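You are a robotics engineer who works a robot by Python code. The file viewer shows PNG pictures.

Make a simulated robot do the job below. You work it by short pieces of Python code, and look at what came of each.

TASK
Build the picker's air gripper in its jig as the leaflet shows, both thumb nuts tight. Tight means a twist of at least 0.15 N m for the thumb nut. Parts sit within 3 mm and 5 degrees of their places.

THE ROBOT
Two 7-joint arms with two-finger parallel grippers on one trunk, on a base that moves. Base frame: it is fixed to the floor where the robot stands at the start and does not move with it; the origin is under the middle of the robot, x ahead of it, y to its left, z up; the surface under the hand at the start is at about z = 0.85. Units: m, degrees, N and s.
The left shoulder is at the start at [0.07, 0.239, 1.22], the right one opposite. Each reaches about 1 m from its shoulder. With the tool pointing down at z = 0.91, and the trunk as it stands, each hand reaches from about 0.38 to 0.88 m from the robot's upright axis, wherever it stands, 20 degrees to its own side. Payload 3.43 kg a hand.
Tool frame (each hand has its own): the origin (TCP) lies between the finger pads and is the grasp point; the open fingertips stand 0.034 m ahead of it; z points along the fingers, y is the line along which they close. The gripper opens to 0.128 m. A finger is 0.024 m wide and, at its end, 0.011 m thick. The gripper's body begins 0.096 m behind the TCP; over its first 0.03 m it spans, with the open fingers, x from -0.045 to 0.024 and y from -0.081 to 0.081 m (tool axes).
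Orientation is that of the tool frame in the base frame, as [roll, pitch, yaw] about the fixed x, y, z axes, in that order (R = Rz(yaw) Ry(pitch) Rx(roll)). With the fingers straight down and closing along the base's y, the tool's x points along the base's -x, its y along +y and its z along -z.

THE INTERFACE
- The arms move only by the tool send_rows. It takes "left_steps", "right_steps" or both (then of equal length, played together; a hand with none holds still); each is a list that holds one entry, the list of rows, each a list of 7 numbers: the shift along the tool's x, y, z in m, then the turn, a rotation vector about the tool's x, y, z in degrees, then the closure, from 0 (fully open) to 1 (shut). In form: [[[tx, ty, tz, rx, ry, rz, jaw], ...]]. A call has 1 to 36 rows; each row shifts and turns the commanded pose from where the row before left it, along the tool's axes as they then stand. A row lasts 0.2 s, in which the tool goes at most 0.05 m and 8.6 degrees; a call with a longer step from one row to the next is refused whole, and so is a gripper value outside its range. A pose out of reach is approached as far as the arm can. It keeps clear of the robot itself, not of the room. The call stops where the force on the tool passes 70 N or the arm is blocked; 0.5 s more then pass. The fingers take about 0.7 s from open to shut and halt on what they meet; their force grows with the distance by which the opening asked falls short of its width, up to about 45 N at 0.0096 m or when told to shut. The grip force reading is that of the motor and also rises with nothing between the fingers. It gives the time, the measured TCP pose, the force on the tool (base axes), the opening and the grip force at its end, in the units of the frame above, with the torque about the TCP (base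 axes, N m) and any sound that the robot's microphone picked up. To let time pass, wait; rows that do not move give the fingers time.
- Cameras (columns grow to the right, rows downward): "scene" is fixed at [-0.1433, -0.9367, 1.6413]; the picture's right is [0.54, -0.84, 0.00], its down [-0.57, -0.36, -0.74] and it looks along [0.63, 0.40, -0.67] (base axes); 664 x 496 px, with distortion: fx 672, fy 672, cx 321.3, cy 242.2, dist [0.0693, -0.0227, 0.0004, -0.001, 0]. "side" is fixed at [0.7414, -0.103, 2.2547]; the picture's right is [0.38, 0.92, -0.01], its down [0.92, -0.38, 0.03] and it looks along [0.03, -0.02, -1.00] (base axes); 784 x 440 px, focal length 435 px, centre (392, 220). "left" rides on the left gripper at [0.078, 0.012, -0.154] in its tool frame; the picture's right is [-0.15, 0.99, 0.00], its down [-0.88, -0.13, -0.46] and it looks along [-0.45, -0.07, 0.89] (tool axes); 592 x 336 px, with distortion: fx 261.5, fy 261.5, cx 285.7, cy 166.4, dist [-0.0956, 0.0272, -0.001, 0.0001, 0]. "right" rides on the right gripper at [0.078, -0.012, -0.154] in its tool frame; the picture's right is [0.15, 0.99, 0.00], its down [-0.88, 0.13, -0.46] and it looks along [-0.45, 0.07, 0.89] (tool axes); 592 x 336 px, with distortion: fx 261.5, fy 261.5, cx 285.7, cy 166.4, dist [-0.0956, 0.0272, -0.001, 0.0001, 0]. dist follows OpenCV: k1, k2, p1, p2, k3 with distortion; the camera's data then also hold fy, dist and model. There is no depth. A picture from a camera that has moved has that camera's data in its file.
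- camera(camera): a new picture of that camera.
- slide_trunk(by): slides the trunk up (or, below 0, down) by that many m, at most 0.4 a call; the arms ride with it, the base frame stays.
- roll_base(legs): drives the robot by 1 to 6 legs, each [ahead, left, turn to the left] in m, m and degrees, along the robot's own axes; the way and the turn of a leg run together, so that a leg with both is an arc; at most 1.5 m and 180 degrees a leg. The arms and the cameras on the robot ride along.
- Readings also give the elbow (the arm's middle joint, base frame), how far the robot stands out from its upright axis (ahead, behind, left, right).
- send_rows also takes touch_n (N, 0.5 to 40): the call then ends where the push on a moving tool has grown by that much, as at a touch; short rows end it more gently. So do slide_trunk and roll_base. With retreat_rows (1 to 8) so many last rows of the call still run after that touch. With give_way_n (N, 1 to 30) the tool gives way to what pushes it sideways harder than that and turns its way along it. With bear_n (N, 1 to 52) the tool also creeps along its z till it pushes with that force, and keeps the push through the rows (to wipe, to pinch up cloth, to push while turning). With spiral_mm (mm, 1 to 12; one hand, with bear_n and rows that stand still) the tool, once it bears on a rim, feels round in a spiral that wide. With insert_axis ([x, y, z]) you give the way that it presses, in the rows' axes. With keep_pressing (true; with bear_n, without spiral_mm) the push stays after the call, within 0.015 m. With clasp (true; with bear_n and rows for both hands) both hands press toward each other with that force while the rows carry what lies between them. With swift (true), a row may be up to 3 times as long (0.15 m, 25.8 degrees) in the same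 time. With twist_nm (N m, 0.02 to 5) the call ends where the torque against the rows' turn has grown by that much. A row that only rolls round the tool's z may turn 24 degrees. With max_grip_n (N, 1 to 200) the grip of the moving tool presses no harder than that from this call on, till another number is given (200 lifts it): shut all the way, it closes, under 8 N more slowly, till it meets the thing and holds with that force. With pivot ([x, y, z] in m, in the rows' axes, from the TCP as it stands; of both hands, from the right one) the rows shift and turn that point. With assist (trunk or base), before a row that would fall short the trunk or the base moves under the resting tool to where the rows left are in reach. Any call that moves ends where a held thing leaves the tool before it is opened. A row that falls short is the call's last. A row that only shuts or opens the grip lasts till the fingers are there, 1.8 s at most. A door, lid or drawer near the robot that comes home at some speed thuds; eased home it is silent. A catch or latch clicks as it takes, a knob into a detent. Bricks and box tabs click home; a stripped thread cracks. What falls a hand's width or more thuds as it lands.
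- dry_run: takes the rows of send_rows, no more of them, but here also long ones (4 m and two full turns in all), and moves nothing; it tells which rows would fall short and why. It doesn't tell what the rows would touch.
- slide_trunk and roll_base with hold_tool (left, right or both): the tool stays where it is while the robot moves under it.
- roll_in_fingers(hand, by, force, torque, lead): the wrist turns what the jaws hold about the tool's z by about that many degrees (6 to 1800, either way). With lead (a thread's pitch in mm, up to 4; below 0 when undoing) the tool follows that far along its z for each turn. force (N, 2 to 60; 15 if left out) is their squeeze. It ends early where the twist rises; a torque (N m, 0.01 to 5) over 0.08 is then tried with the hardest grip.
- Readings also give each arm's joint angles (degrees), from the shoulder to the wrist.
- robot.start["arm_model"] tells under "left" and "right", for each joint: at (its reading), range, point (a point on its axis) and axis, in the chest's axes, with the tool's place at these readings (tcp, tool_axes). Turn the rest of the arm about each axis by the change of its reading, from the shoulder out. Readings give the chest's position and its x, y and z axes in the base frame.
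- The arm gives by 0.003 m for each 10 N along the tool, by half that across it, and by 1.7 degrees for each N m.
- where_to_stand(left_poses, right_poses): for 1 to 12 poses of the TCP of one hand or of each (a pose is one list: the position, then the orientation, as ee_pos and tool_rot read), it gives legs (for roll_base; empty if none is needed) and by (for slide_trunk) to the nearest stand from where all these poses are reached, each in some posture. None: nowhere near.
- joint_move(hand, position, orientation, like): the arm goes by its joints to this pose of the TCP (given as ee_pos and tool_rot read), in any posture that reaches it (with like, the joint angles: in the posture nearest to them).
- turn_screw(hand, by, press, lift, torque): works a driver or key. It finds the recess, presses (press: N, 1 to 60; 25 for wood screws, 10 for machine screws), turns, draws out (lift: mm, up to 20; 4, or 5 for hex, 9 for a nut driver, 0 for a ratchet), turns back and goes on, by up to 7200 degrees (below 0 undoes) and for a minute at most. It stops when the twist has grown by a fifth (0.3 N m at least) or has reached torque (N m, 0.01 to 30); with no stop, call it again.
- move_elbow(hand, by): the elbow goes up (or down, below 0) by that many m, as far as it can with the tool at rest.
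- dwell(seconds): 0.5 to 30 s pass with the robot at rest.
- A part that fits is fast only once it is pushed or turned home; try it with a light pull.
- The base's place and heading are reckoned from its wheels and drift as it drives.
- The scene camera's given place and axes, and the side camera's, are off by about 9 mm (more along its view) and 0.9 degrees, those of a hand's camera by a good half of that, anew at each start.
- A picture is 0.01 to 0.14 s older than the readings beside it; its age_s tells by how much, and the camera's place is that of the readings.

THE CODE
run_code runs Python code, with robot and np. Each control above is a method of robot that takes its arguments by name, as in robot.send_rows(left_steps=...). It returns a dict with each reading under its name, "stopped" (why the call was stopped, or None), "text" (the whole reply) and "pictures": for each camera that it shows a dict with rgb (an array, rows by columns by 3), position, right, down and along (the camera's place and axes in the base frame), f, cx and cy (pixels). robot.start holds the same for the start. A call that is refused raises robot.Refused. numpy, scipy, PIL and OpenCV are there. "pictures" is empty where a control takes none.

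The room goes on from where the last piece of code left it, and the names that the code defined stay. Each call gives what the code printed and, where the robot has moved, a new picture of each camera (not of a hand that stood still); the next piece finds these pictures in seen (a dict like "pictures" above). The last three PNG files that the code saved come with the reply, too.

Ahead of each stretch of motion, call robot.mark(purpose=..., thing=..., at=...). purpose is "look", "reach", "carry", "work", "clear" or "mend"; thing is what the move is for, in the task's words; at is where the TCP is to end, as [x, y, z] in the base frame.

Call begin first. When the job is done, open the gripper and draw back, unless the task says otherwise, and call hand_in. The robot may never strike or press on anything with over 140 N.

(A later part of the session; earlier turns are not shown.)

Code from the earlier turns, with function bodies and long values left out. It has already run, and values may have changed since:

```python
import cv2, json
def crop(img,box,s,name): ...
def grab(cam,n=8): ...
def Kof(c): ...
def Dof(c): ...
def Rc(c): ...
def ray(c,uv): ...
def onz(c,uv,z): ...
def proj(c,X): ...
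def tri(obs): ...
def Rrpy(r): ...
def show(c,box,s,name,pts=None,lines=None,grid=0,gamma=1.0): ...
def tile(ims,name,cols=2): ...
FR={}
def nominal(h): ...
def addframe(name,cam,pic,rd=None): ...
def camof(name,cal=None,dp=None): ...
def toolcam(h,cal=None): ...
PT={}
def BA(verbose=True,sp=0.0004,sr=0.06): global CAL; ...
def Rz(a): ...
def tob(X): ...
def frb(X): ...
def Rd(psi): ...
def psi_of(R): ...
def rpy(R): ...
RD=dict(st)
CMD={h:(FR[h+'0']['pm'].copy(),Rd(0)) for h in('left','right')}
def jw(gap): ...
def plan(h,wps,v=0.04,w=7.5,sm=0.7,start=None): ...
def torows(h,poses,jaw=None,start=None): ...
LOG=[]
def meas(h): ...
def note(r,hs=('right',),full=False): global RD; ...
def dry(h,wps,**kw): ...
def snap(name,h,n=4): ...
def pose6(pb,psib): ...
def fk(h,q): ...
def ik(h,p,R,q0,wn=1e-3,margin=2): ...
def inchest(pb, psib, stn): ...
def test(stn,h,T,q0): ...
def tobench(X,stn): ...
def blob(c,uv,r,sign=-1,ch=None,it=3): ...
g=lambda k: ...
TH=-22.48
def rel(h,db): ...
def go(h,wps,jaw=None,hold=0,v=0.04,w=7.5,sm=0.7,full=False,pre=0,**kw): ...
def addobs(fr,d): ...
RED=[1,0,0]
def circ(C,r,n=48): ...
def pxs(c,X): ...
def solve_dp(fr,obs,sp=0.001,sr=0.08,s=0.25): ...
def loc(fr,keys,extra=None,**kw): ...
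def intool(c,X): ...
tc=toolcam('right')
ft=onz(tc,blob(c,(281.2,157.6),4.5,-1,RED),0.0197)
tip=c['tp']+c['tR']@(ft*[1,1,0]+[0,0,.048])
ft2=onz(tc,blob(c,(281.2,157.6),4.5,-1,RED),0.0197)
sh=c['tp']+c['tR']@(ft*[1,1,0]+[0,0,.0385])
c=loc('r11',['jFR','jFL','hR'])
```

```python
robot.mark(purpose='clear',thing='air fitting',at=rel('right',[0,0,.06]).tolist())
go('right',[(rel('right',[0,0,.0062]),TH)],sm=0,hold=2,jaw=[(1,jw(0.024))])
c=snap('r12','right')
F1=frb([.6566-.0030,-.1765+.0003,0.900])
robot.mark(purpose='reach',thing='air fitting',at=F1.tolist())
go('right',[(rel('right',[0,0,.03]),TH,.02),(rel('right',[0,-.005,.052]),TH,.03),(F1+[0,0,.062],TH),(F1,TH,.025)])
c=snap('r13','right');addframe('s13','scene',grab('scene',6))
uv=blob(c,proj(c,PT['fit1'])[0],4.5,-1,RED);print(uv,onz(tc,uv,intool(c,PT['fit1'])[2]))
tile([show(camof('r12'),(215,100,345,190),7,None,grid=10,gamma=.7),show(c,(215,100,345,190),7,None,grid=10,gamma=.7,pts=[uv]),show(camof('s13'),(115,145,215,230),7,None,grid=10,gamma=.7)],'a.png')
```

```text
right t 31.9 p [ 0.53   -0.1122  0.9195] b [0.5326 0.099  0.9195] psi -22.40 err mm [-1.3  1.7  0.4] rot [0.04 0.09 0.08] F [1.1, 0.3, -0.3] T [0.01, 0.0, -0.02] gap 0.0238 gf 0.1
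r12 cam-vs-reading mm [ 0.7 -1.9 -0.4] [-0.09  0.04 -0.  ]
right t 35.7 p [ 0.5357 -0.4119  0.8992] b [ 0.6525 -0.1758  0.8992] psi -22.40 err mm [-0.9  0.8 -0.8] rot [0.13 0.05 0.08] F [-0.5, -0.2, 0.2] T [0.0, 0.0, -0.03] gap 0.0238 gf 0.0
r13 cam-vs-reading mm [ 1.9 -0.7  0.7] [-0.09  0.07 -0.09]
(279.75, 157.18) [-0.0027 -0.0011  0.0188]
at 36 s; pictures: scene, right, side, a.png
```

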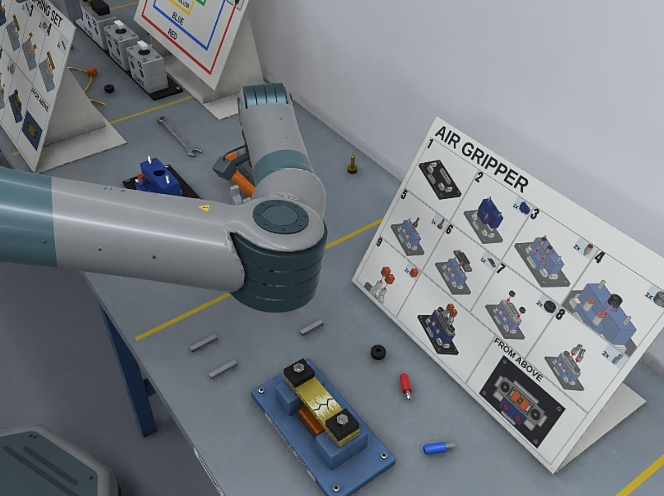

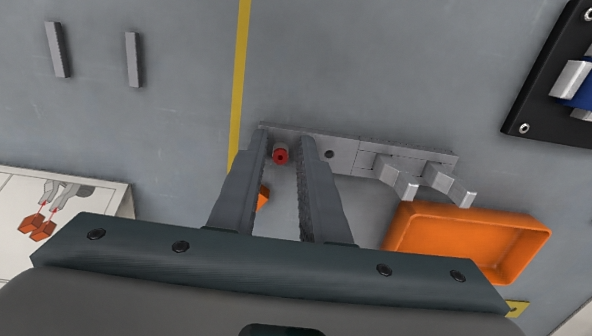

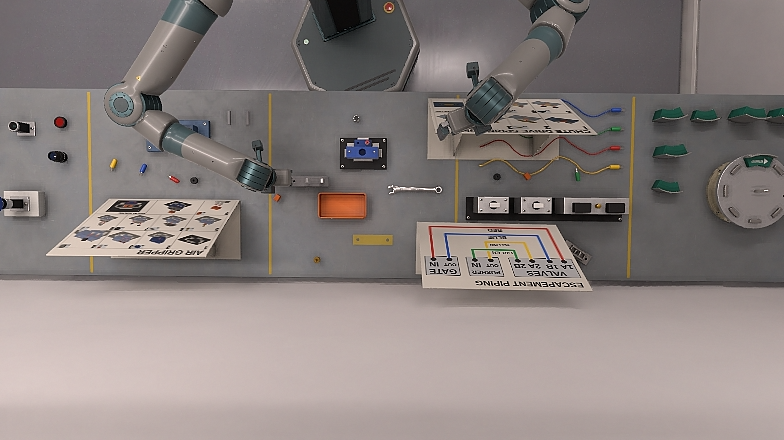

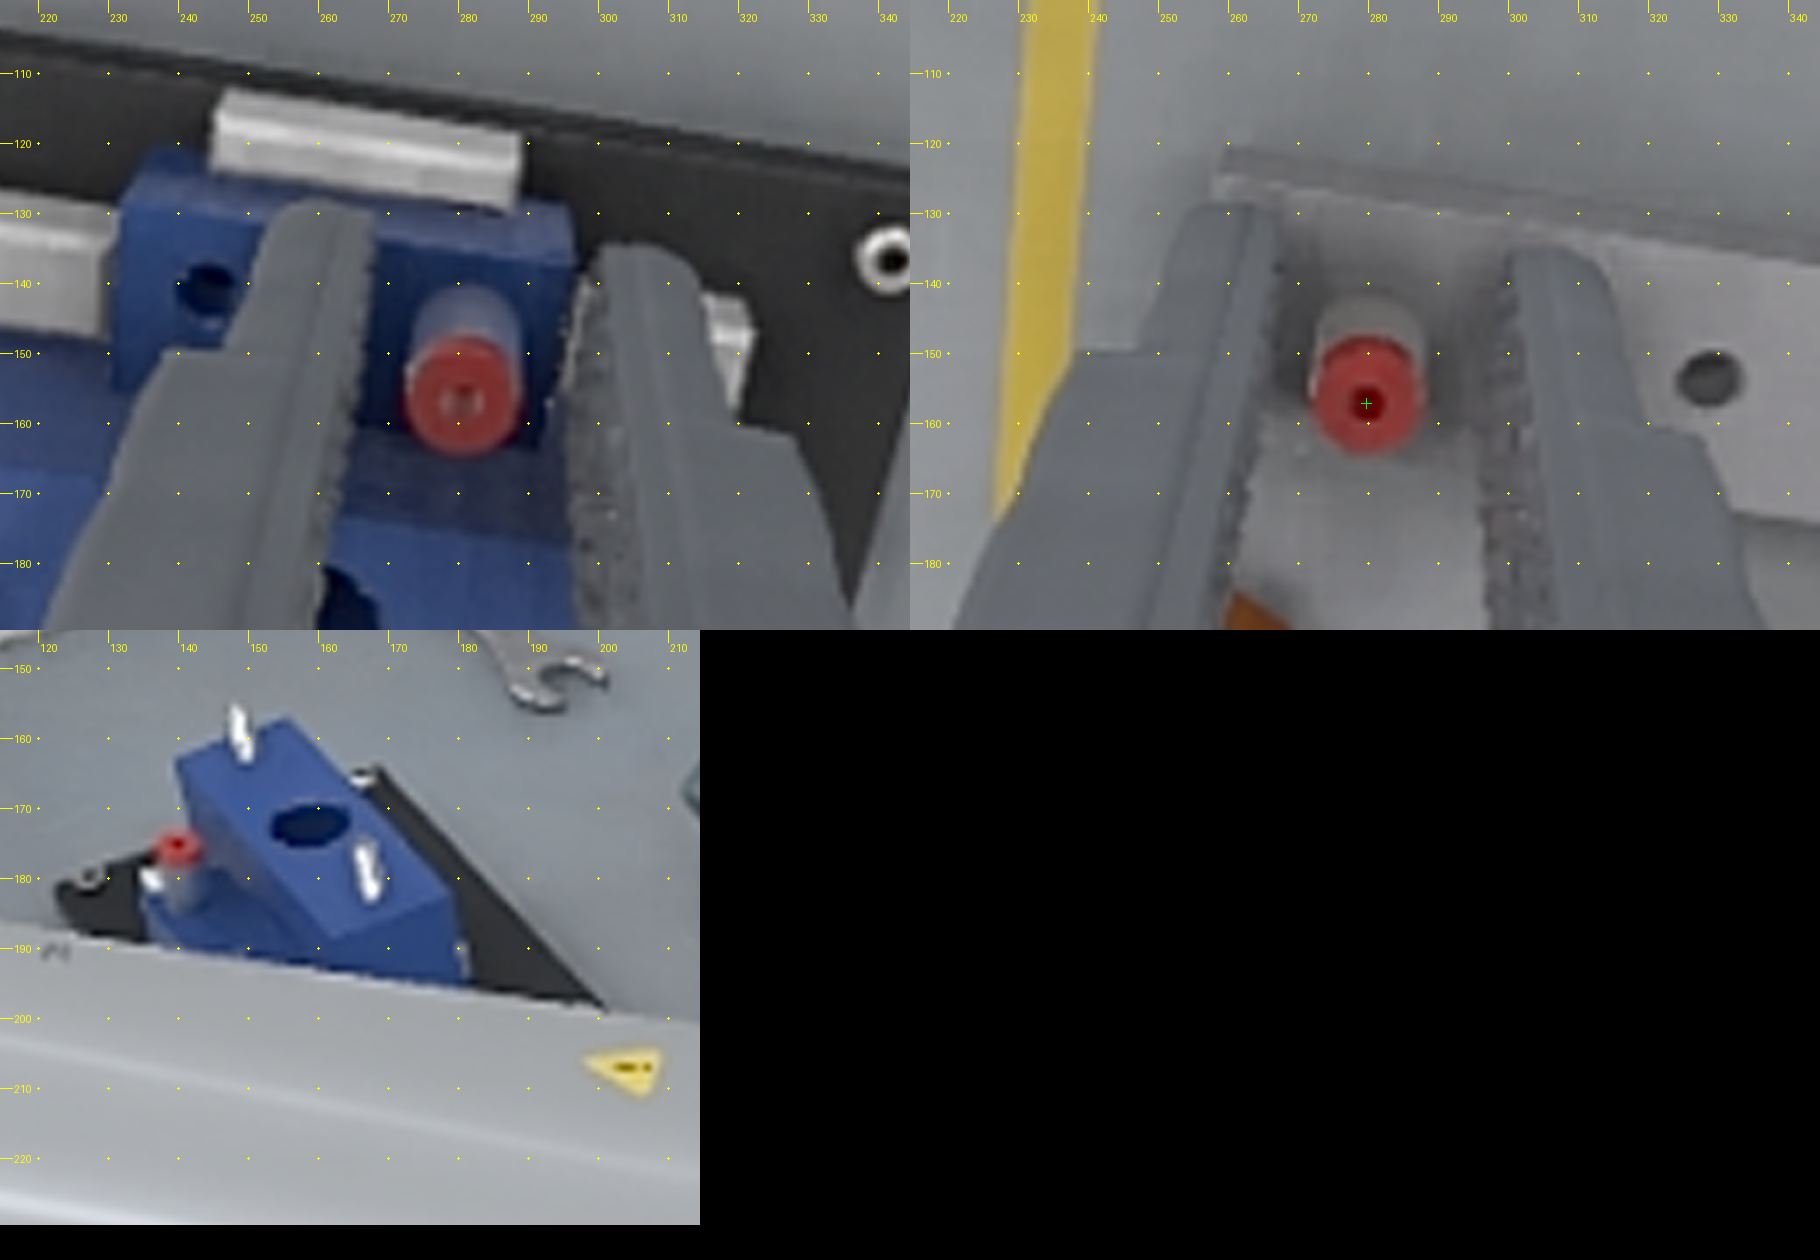

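```python
go('right',[(rel('right',[0,-.0009,0]),TH)],jaw=1.0,sm=0,hold=1)
assert 0.008<RD['right_finger_gap']<0.014
c=snap('r14','right');uv=blob(c,(281,157.3),4.5,-1,RED);ft=onz(tc,uv,0.019);print(uv,ft)
HR=PT['hR']+frb([ft[0]+.0013,.0004,0]);
robot.mark(purpose='carry',thing='air fitting',at=[float(HR[0]),float(HR[1]),0.919])
hov=np.array([HR[0],HR[1],0.9315])
go('right',[(rel('right',[0,0,.02]),TH,.012),(rel('right',[0,0,.075]),TH,.035),(hov+frb([-.006,0,.044]),TH),(hov+[0,0,.012],TH,.025),(hov,TH,.008)])
c=snap('r15','right');c=loc('r15',['jFR','jFL'])
tip=c['tp']+c['tR']@(ft*[1,1,0]+[0,0,.048]);print('need',tob(PT['hR']-tip)*1e3)
show(c,(190,80,400,220),6,'b.png',grid=10,gamma=.7,pts=proj(c,[PT[k] for k in PT]))
```

```text
right t 36.5 p [ 0.5374 -0.4129  0.8993] b [ 0.6544 -0.176   0.8993] psi -22.50 err mm [ 1.2  0.7 -0.7] rot [-0.02  0.22 -0.02] F [0.0, -0.4, 0.2] T [0.0, 0.0, 0.03] gap 0.0107 gf 45.1
r14 cam-vs-reading mm [0.2 0.1 0.1] [ 0.1  -0.    0.15]
(281.18, 157.99) [-0.0033 -0.      0.019 ]
right t 40.4 p [ 0.5212 -0.1401  0.9342] b [0.5352 0.0698 0.9342] psi -22.50 err mm [1.2 1.8 2.7] rot [-0.11  0.26 -0.02] F [-0.7, -0.3, 0.0] T [-0.02, 0.02, -0.01] gap 0.0107 gf 44.8
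r15 cam-vs-reading mm [-0.2  0.1 -2. ] [ 0.07 -0.15  0.08]
r15 dp [-0.82 -0.06 -0.92] [-0.01  0.01  0.01] res {'jFR': [-0.05, 0.0], 'jFL': [0.06, 0.06]}
  tcp b [0.5343 0.0695 0.9323] minus CMD [-0.4  1.8  0.8] psi -22.45
need [-0.7816 -2.076  -5.642 ]
at 40 s; pictures: scene, right, side, b.png
```

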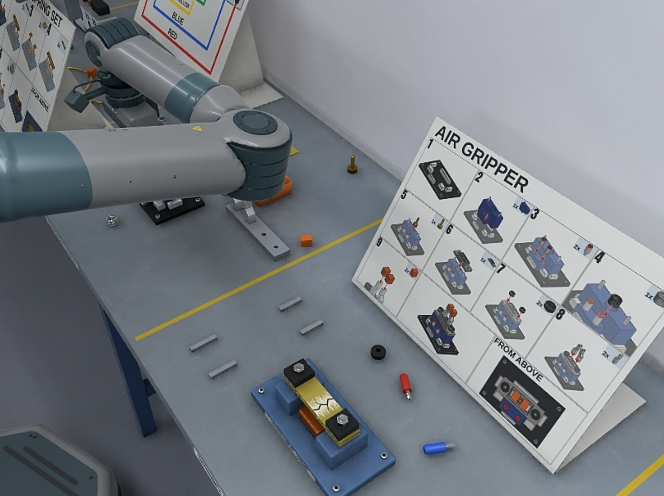

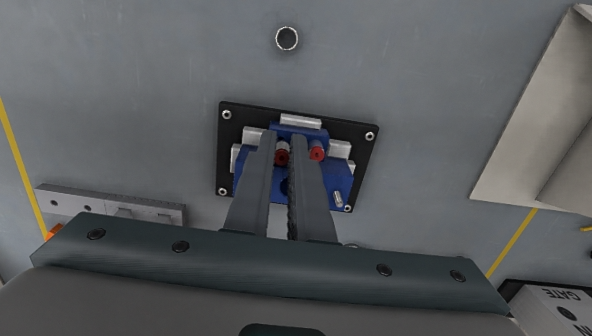

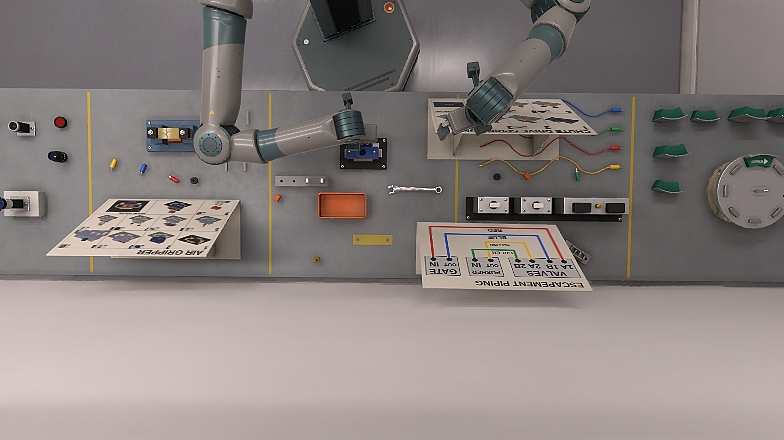

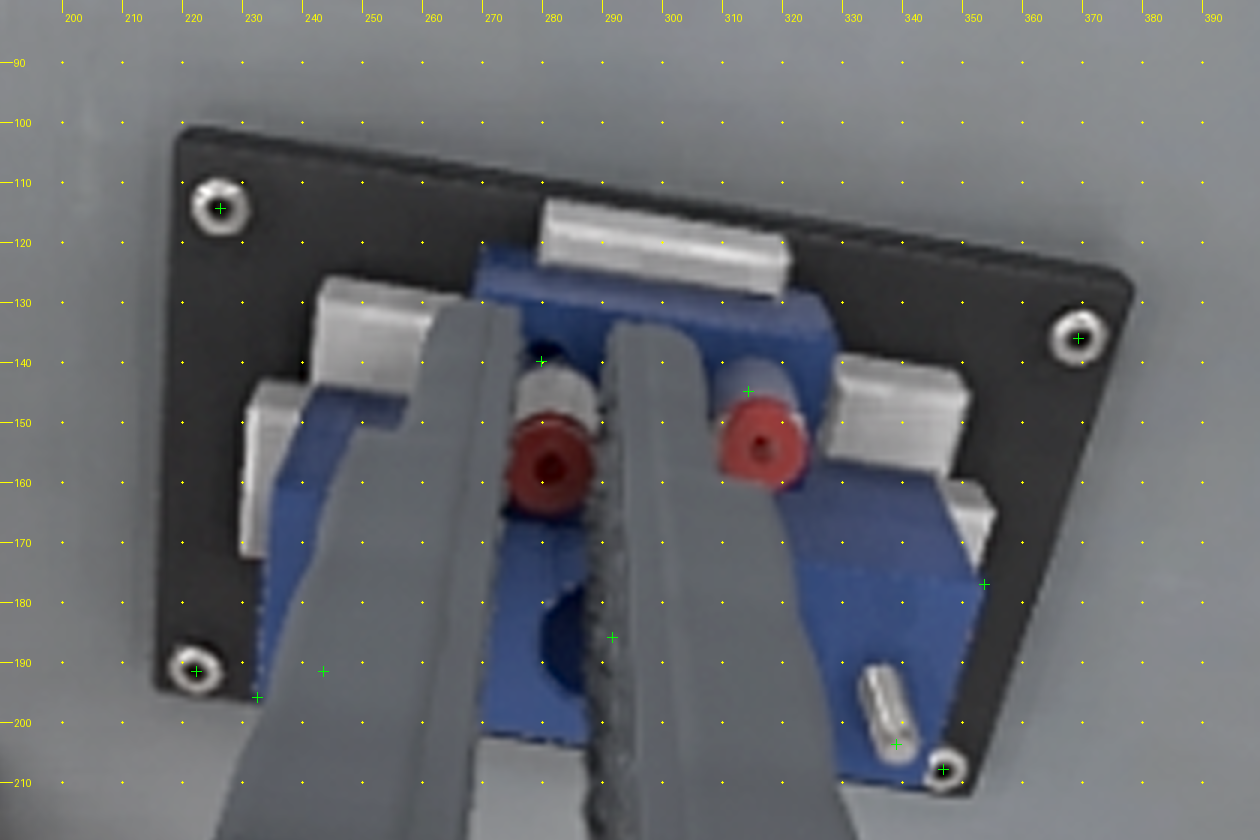

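```python
go('right',[(rel('right',[-.0008,-.0020,-.002]),TH)],v=.005,sm=.3)
c=snap('r16','right');c=loc('r16',['jFR','jFL','jBR'])
tip=c['tp']+c['tR']@(ft*[1,1,0]+[0,0,.048]);d=tob(PT['hR']-tip);print('need',d*1e3)
if np.hypot(*d[:2])<0.0012:
    robot.mark(purpose='work',thing='air fitting',at=[float(CMD['right'][0][0]),float(CMD['right'][0][1]),0.919])
    r=go('right',[(rel('right',[d[0],d[1],-.001]),TH),(rel('right',[d[0],d[1],-.019]),TH)],v=.003,sm=.3,touch_n=16)
    c=snap('r17','right');c=loc('r17',['jFR','jFL','jBR'])
    sh=c['tp']+c['tR']@(ft*[1,1,0]+[0,0,.0385]);print('shoulder to hole',tob(PT['hR']-sh)*1e3)
show(c,(215,90,345,190),9,'a.png',grid=10,gamma=.7)
```

```text
right t 41.2 p [ 0.5189 -0.1428  0.9289] b [0.5341 0.0665 0.9289] psi -22.50 err mm [ 0.5  0.6 -0.6] rot [-0.05  0.13 -0.02] F [0.0, 0.3, -0.2] T [0.0, 0.0, 0.0] gap 0.0107 gf 45.2
r16 cam-vs-reading mm [-0.3  0.1 -0.6] [0.11 0.01 0.06]
r16 dp [-0.17 -0.14  0.75] [-0.01 -0.    0.03] res {'jFR': [0.14, 0.06], 'jFL': [-0.02, 0.05], 'jBR': [-0.13, -0.14]}
  tcp b [0.5338 0.0662 0.9293] minus CMD [-0.1  0.6 -0.2] psi -22.43
need [-0.3037  1.0956 -2.7356]
STOPPED: stopped in row 7 (right hand): the force on the tool changed by as much as was asked; the commanded pose now lies on the row's line, as far along as the tool got
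right t 43.3 p [ 0.5197 -0.14    0.9183] b [0.5337 0.0694 0.9183] psi -22.50 err mm [1.1 2.3 7.8] rot [ 0.02  0.32 -0.02] F [-1.4, 1.0, 3.0] T [0.06, 0.01, 0.01] gap 0.0107 gf 45.4
r17 cam-vs-reading mm [ 0.2 -1.8 -0.1] [ 0.08 -0.04  0.02]
r17 dp [-0.85 -0.69  0.15] [-0.02  0.01  0.05] res {'jFR': [0.12, -0.02], 'jFL': [0.01, 0.14], 'jBR': [-0.1, -0.1]}
  tcp b [0.5337 0.0676 0.9184] minus CMD [0.1 0.8 0.1] psi -22.44
shoulder to hole [-0.083  -0.2327 -1.2753]
at 43 s; pictures: scene, right, side, a.png
```

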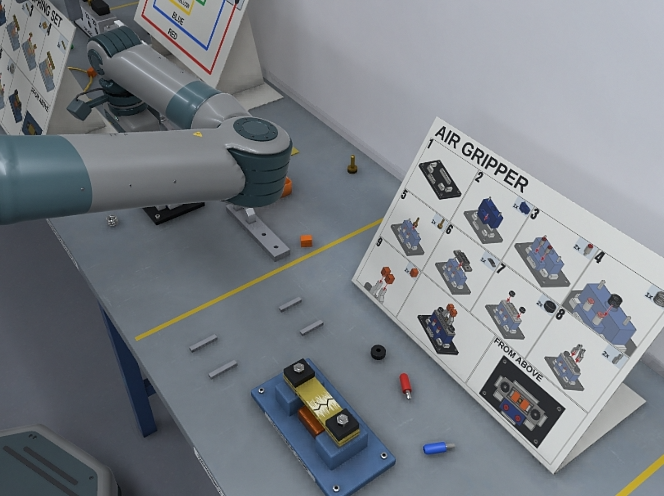

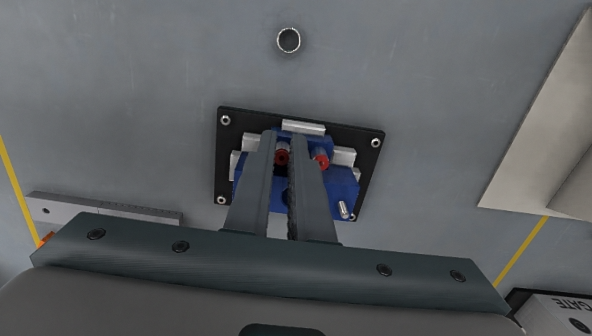

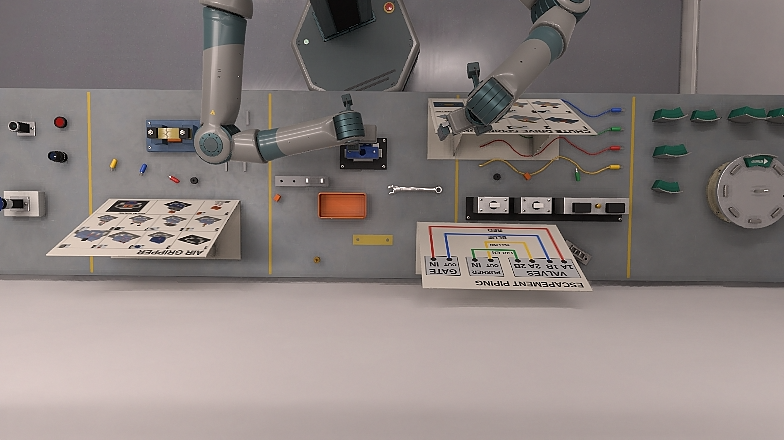

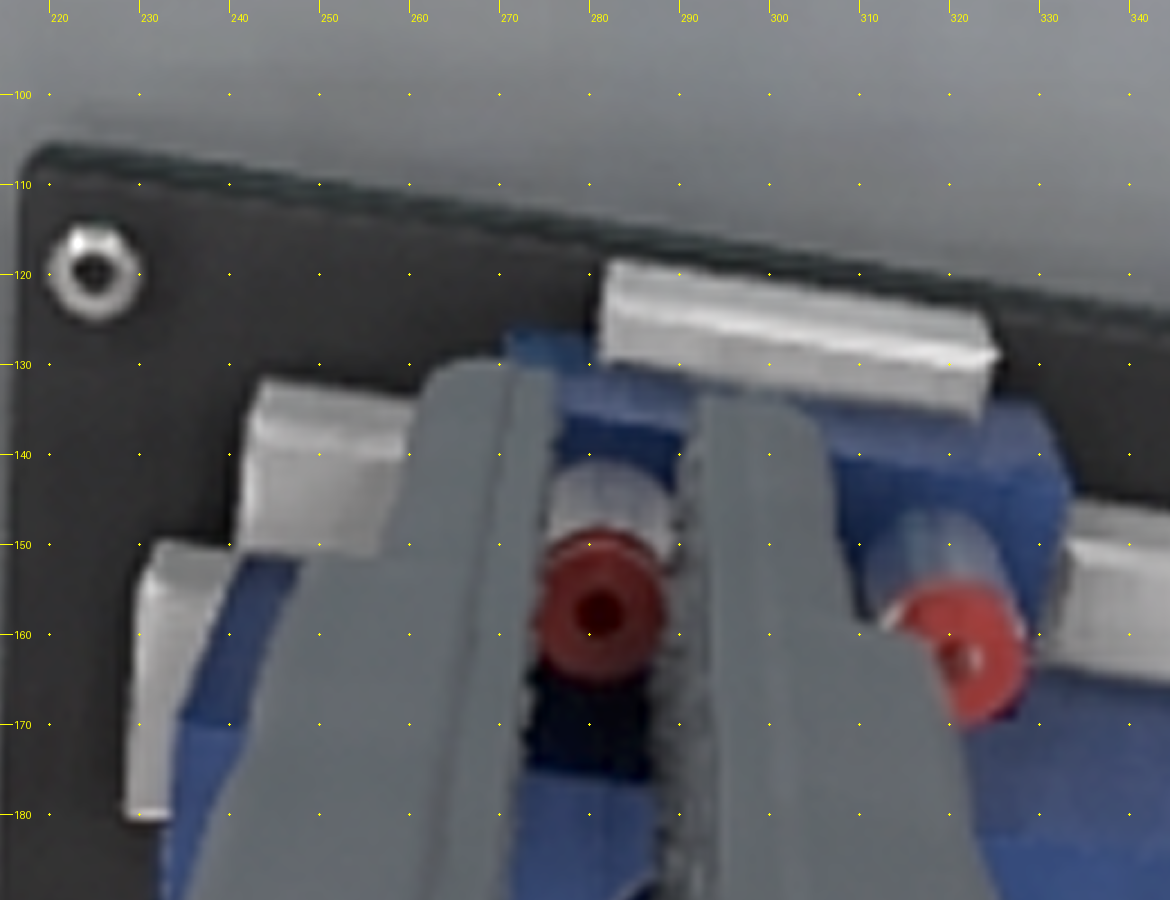

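```python
print([(l['time'],l.get('heard')) for l in LOG if l.get('heard')])
_note=note
def note(r,hs=('right',),full=False):
    _note(r,hs,full)
    if r.get('heard'): print('HEARD',r['heard'])
def ringfit(c,uv,r):
    g=c['rgb'].astype(float).mean(2);from scipy.ndimage import map_coordinates
    P=[]
    for a in np.linspace(0,2*np.pi,60,endpoint=False):
        rr=np.linspace(r*.7,r*1.25,60);v=map_coordinates(g,[uv[1]+rr*np.sin(a),uv[0]+rr*np.cos(a)],order=3);k=np.argmax(v);P.append([uv[0]+rr[k]*np.cos(a),uv[1]+rr[k]*np.sin(a)])
    return np.array(P)
obs=[];ims=[]
for fr,uv in (('r8',(252.2,36.2)),('r10',(249,34)),('r17',(288.7,40.3))):
    c=camof(fr);P=ringfit(c,uv,11);e=cv2.fitEllipse(P.astype(np.float32));print(e);obs.append((c,e[0]))
    ims.append(show(c,(int(uv[0])-20,int(uv[1])-20,int(uv[0])+20,int(uv[1])+20),14,None,gamma=.7))
obs.append((camof('scene0'),(111.3,217.3)));X,e=tri(obs);print(tob(X),e)
ims.append(show(camof('scene0'),(95,205,130,235),16,None,grid=5,pts=proj(camof('scene0'),[X,X*[1,1,0]+[0,0,.85]])))
ims.append(show(camof('right0'),(415,80,450,110),16,None,grid=5,pts=proj(camof('right0'),[X,X*[1,1,0]+[0,0,.85]])))
tile(ims,'a.png',3)
for z in(.86,.865,.87): print(z,[ (tob(onz(c,uv,z))[:2]) for c,uv in obs], 2*np.mean(np.linalg.norm([onz(obs[2][0],p,z)-onz(obs[2][0],obs[2][1],z) for p in P],axis=1)))
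```

```text
[(29.7, 'snap'), (43.3, 'snap')]
((252.12327575683594, 36.0790901184082), (20.413219451904297, 22.5227108001709), 166.89454650878906)
((248.8802490234375, 33.81612014770508), (22.269289016723633, 24.300050735473633), 162.2800750732422)
((288.3670349121094, 39.71725845336914), (22.226625442504883, 24.157821655273438), 1.079276442527771)
[0.4571 0.0605 0.8618] [0.00022818434819312438, 0.00029205038263749783, 0.00013148221583389683, 0.0006516180878570523]
0.86 [array([0.4569, 0.0603]), array([0.4569, 0.0603]), array([0.457 , 0.0605]), array([0.4583, 0.0626])] 0.016858470003783998
0.865 [array([0.4569, 0.0609]), array([0.4568, 0.061 ]), array([0.457 , 0.0605]), array([0.4568, 0.0564])] 0.0164668861692251
0.87 [array([0.4568, 0.0616]), array([0.4568, 0.0617]), array([0.457 , 0.0605]), array([0.4553, 0.0501])] 0.0160753023346662
at 43 s; pictures: a.png
```

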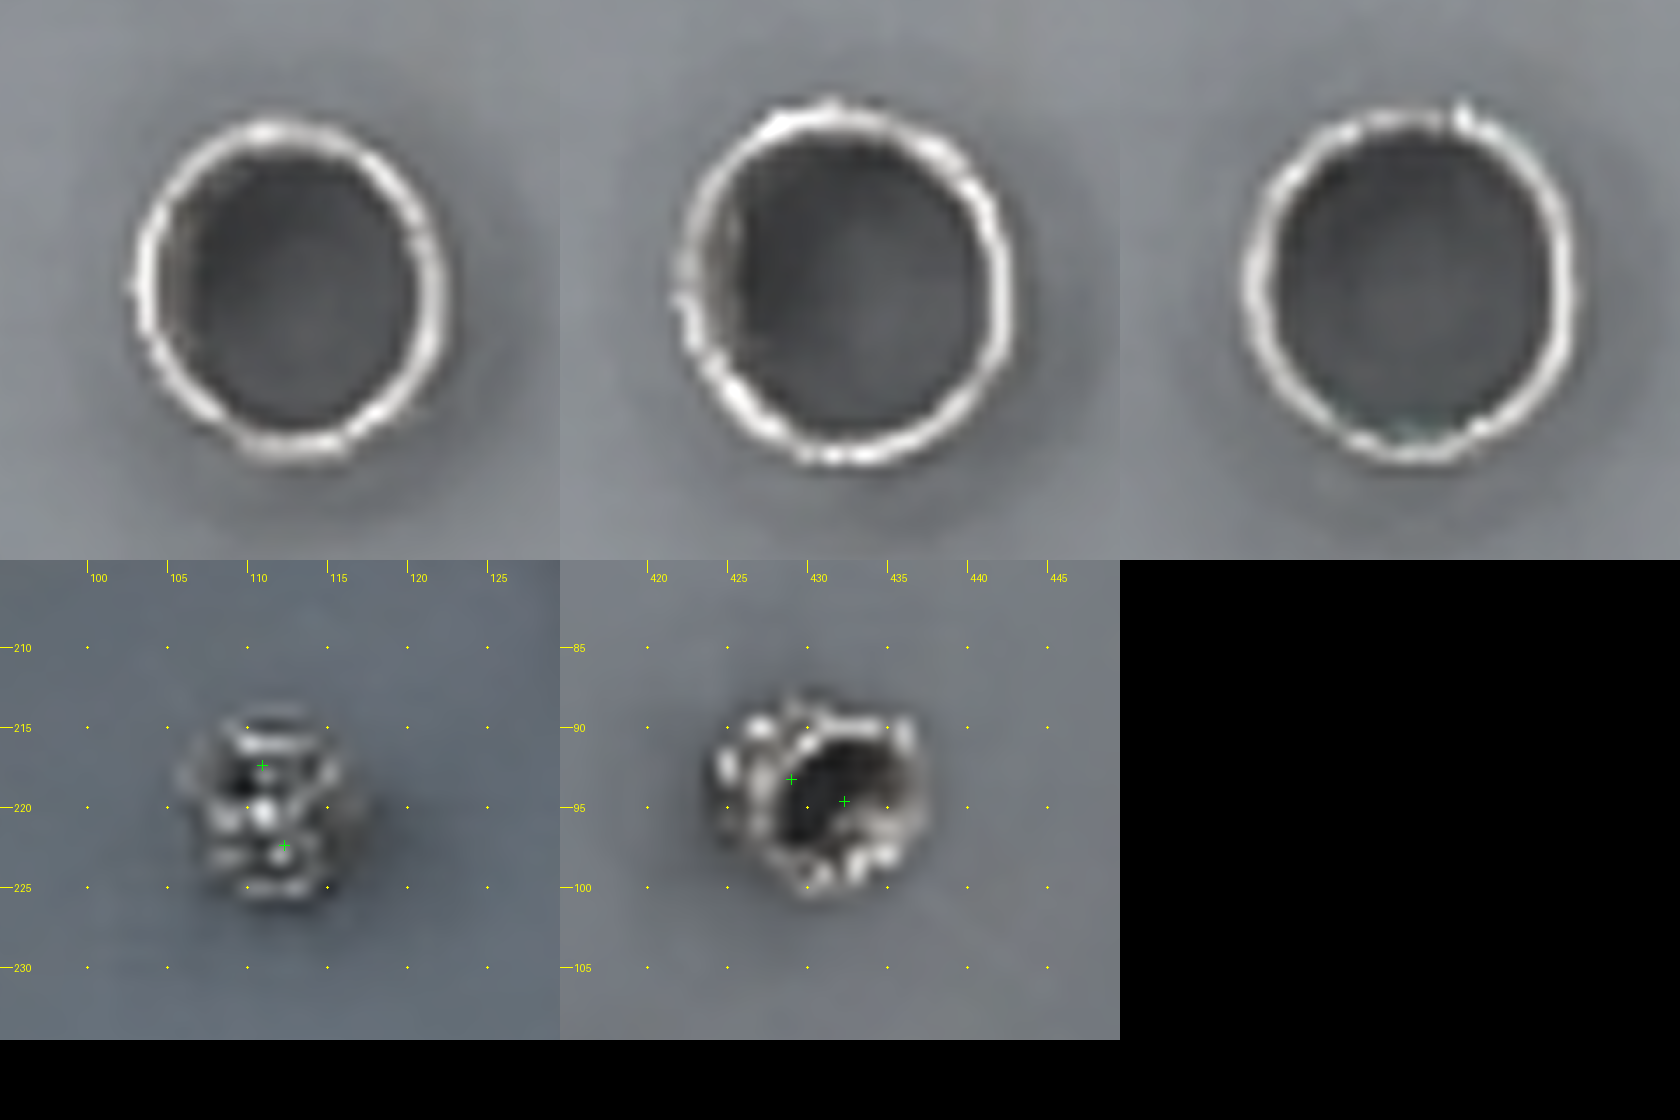

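```python
robot.mark(purpose='clear',thing='air fitting',at=rel('right',[0,0,.028]).tolist())
go('right',[],jaw=jw(0.019),hold=1)
SP=frb([.457,.0605,0.8905])
robot.mark(purpose='reach',thing='spring',at=SP.tolist())
go('right',[(rel('right',[0,0,.03]),TH,.015),(SP+[0,0,.05],TH,.03),(SP,TH,.02)],jaw=[(4,jw(0.036))])
c=snap('r18','right');c=loc('r18',['jFR','jFL'])
print('spring in tool',intool(c,frb([.457,.0605,.862])))
show(c,(215,100,345,190),9,'a.png',grid=10,gamma=.7,lines=[proj(c,circ(frb([.457,.0605,.862]),.0085)),proj(c,circ(frb([.457,.0605,.850]),.0085))])
```

```text
right t 43.9 p [ 0.5193 -0.1403  0.918 ] b [0.5335 0.0689 0.918 ] psi -22.50 err mm [ 0.7  2.  -0.3] rot [ 0.02  0.32 -0.02] F [0.2, -0.6, -0.2] T [-0.02, 0.03, 0.04] gap 0.0186 gf 0.1
right t 46.3 p [ 0.4462 -0.1161  0.8962] b [0.4567 0.0633 0.8962] psi -22.50 err mm [0.8 2.7 5.7] rot [ 1.09 -0.24 -0.02] F [3.9, 4.0, 18.4] T [0.5, -0.05, -0.09] gap 0.0364 gf 2.2
r18 cam-vs-reading mm [ 0.7 -0.5 -0.2] [-0.08 -0.08 -0.06]
r18 dp [12.51 -3.7  -8.84] [-0.09  0.04  0.1 ] res {'jFR': [-0.19, -4.09], 'jFL': [0.32, 1.19]}
  tcp b [0.4701 0.0646 0.8873] minus CMD [13.1  4.1 -3.2] psi -22.43
spring in tool [ 0.013  -0.0045  0.0252]
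at 46 s; pictures: scene, right, side, a.png
```

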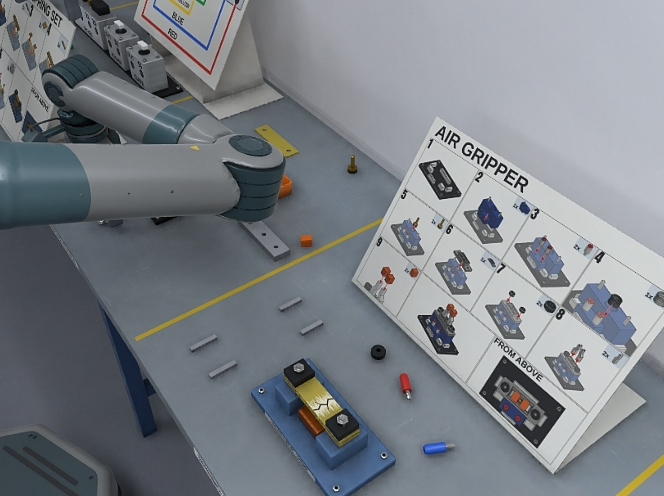

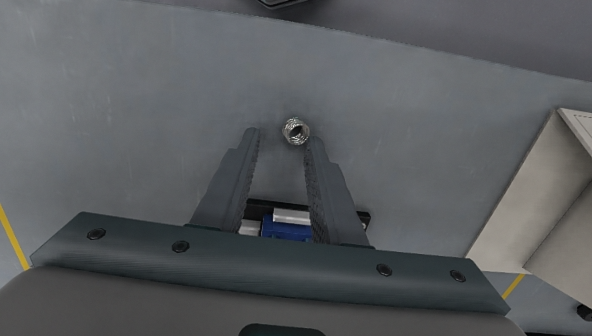

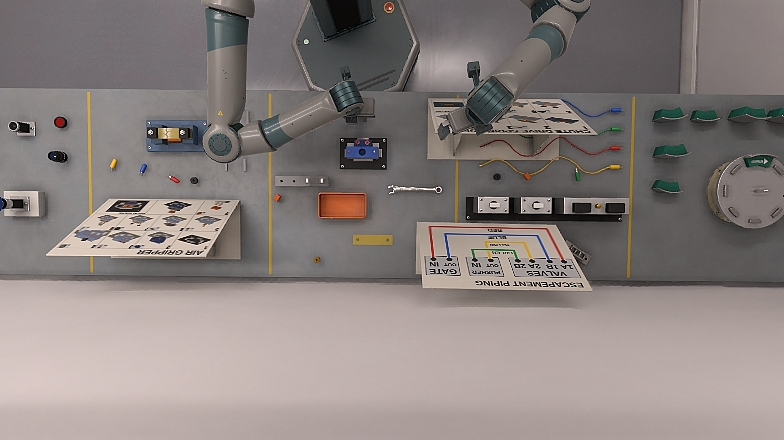

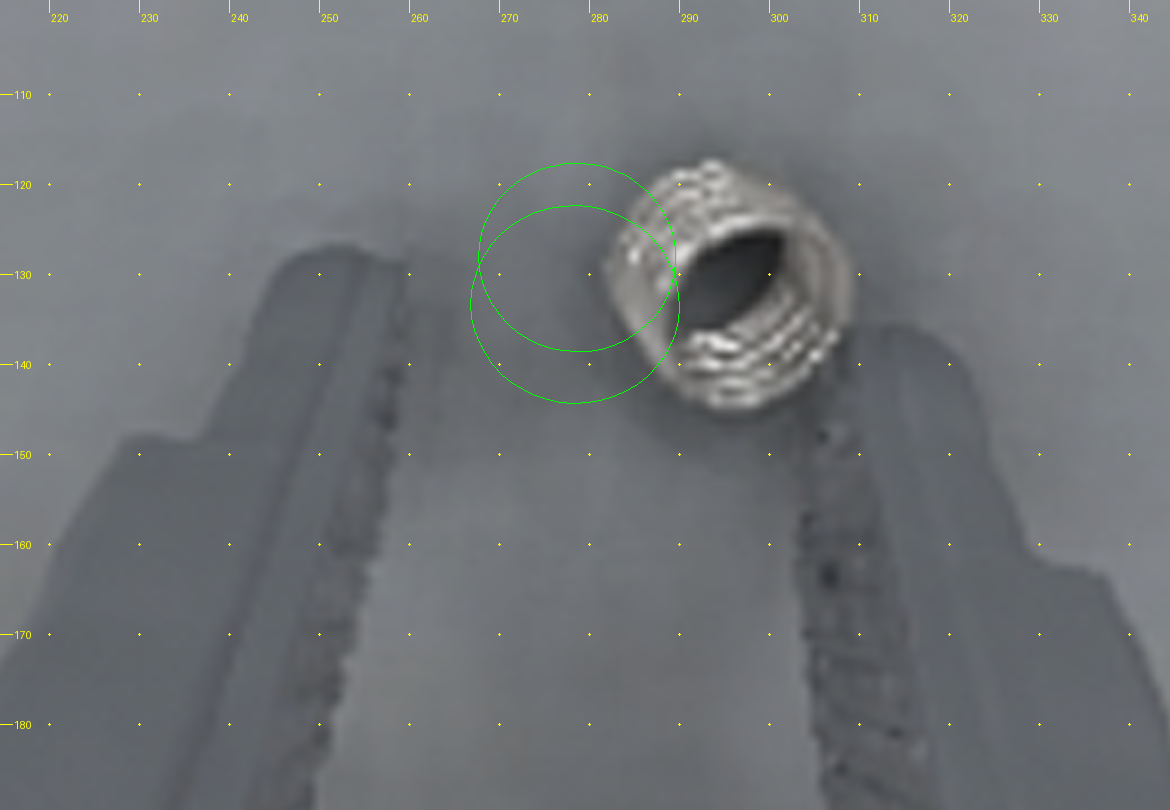

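```python
print(LOG[-1]['text'])
FR['r18'].pop('dp');c=camof('r18')
def box(u0,u1,v0,v1,z): return frb([[u0,v0,z],[u1,v0,z],[u1,v1,z],[u0,v1,z],[u0,v0,z]])
L=[proj(c,circ(frb([.457,.0605,.862]),.0085)),proj(c,circ(frb([.457,.0605,.850]),.0085)),proj(c,box(.5173,.617,.008,.158,.858))]
show(c,(200,90,400,260),7,'a.png',grid=10,gamma=.7,lines=L,pts=proj(c,[PT['jFR'],PT['jFL'],PT['hR'],PT['hL']]))
addframe('s18','scene',grab('scene',6));addframe('d18','side',grab('side',6))
tile([show(camof('s18'),(70,180,170,260),8,None,grid=10),show(camof('d18'),(320,80,400,150),9,None,grid=10)],'b.png')
```

```text
time: 46.3
left_ee_pos: [0.6228, 0.1394, 1.1571]
left_tool_rot: [-179.9, -0.1, 180.0]
left_force: [-0.8, -0.1, 0.3]
left_ft_torque: [0.0, 0.03, -0.02]
left_finger_gap: 0.128
left_gripper_force: 0.0
left_joint angles: [91.5, 26.4, -65.5, 91.9, 92.2, -115.1, 66.3]
left_elbow: [0.4633, 0.402, 1.252]
right_ee_pos: [0.4462, -0.1161, 0.8962]
right_tool_rot: [178.9, -0.2, 157.5]
right_force: [3.9, 4.0, 18.4]
right_ft_torque: [0.5, -0.05, -0.09]
right_finger_gap: 0.0364
right_gripper_force: 2.2
right_joint angles: [69.3, 34.6, -82.2, 128.4, 73.5, -96.2, 114.1]
right_elbow: [0.4181, -0.4566, 1.0987]
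right joints allow a turn about the tool's z of: [60.0, -290.0]
trunk travel left (down, up): [-0.709, 0.231]
robot x, y, heading: [-0.0031, 0.0024, 0.1]
stands out: [0.677, 0.299, 0.487, 0.527]
chest position: [0.0045, 0.0007, 1.228]
chest axes: [[1.0, 0.0002, -0.0037], [-0.0002, 1.0, -0.0005], [0.0037, 0.0005, 1.0]]
at 46 s; pictures: a.png, b.png
```

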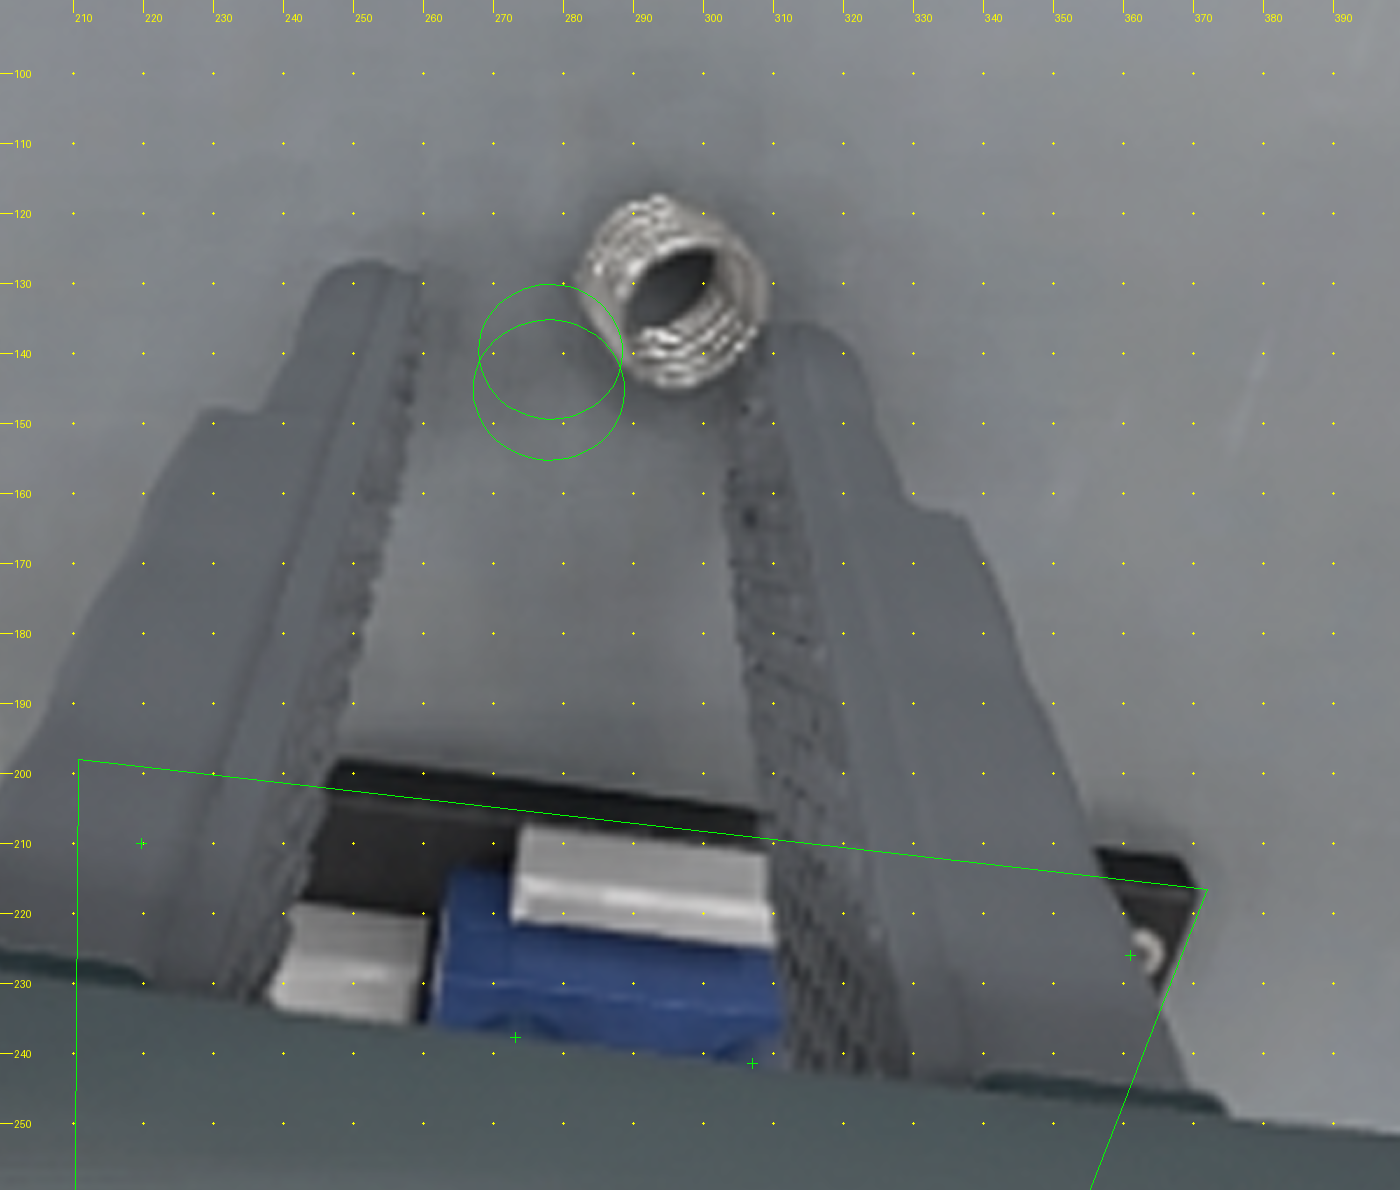

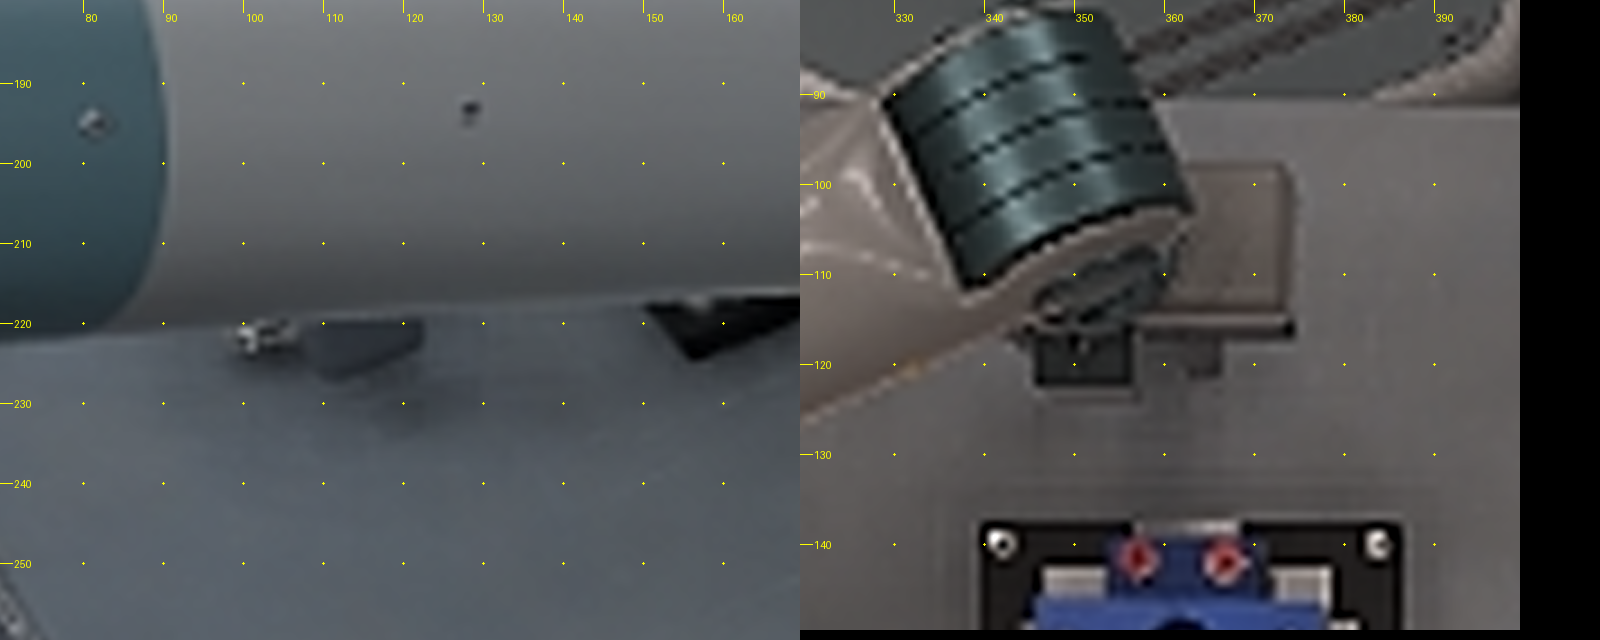

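```python
robot.mark(purpose='mend',thing='spring',at=rel('right',[0,0,.018]).tolist())
go('right',[(rel('right',[0,.001,.018]),TH)],v=.004,sm=.4)
c=snap('r19','right')
show(c,(240,90,340,170),11,'a.png',grid=10,gamma=.7)
```

```text
right t 48.0 p [ 0.4445 -0.1186  0.9094] b [0.4561 0.0604 0.9094] psi -22.30 err mm [-1.3 -0.7  0.9] rot [0.13 0.05 0.18] F [-0.5, 0.4, 0.5] T [0.01, 0.01, -0.02] gap 0.0356 gf 0.0
r19 cam-vs-reading mm [ 0.4  0.5 -2.4] [-0.09 -0.09 -0.06]
at 48 s; pictures: scene, right, side, a.png
```

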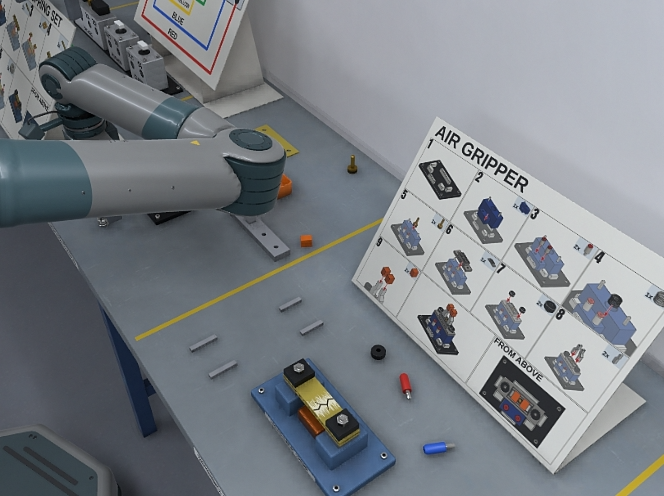

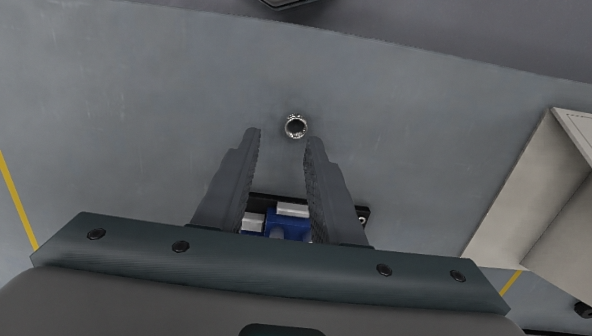

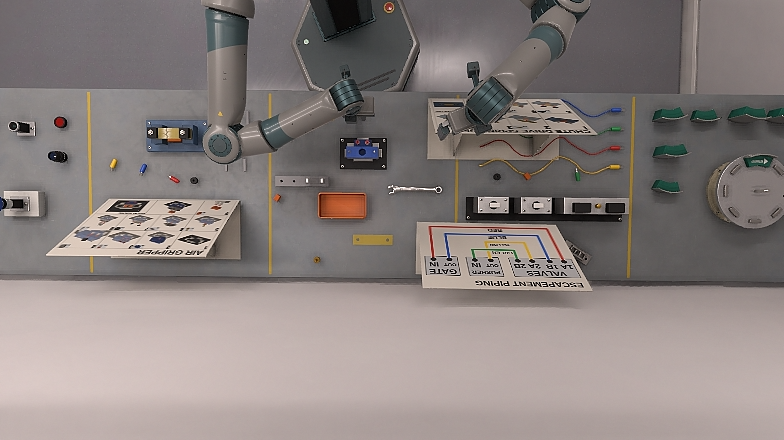

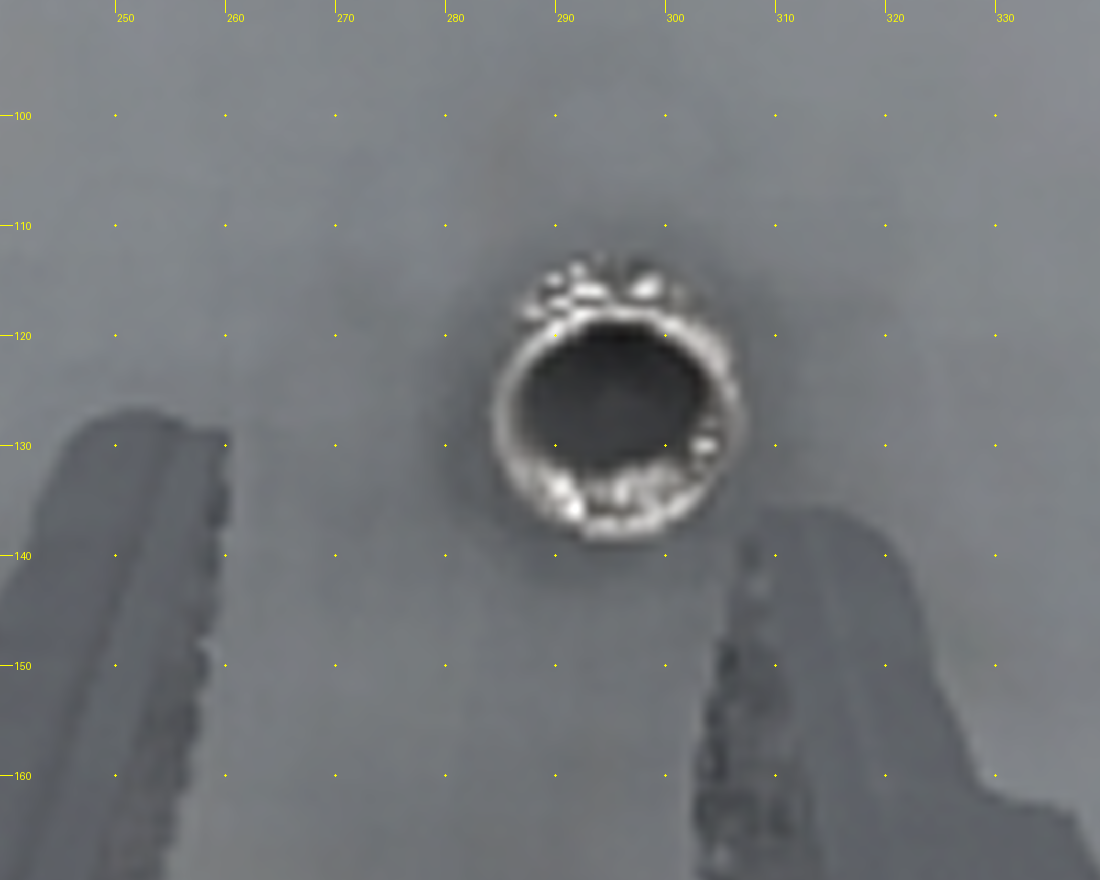

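```python
X=onz(c,(295.7,127.6),.8625);d=tob(X-c['tp']);print(tob(X),d)
ft=None
P=rel('right',[d[0],d[1],-.004]);P2=P.copy();P2[2]=0.8902
robot.mark(purpose='reach',thing='spring',at=P2.tolist())
go('right',[(P,TH,.007),(P2,TH,.005)],sm=.5)
c=snap('r20','right')
show(c,(240,110,340,190),11,'a.png',grid=10,gamma=.7,lines=[proj(c,circ(X,.0085)),proj(c,circ(X*[1,1,0]+[0,0,.85],.0085))])
print(intool(c,X))
```

```text
[0.4433 0.0696 0.8625] [-0.0129  0.0089 -0.0457]
right t 49.7 p [ 0.4371 -0.1036  0.8891] b [0.4435 0.0714 0.8891] psi -22.30 err mm [-0.2  1.1 -1.1] rot [0.04 0.09 0.18] F [-0.8, -0.2, -0.5] T [0.03, 0.03, 0.0] gap 0.0356 gf 0.0
r20 cam-vs-reading mm [ 0.3  0.1 -0.2] [ 0.02  0.06 -0.18]
[ 0.0003 -0.0019  0.0265]
at 50 s; pictures: scene, right, side, a.png
```

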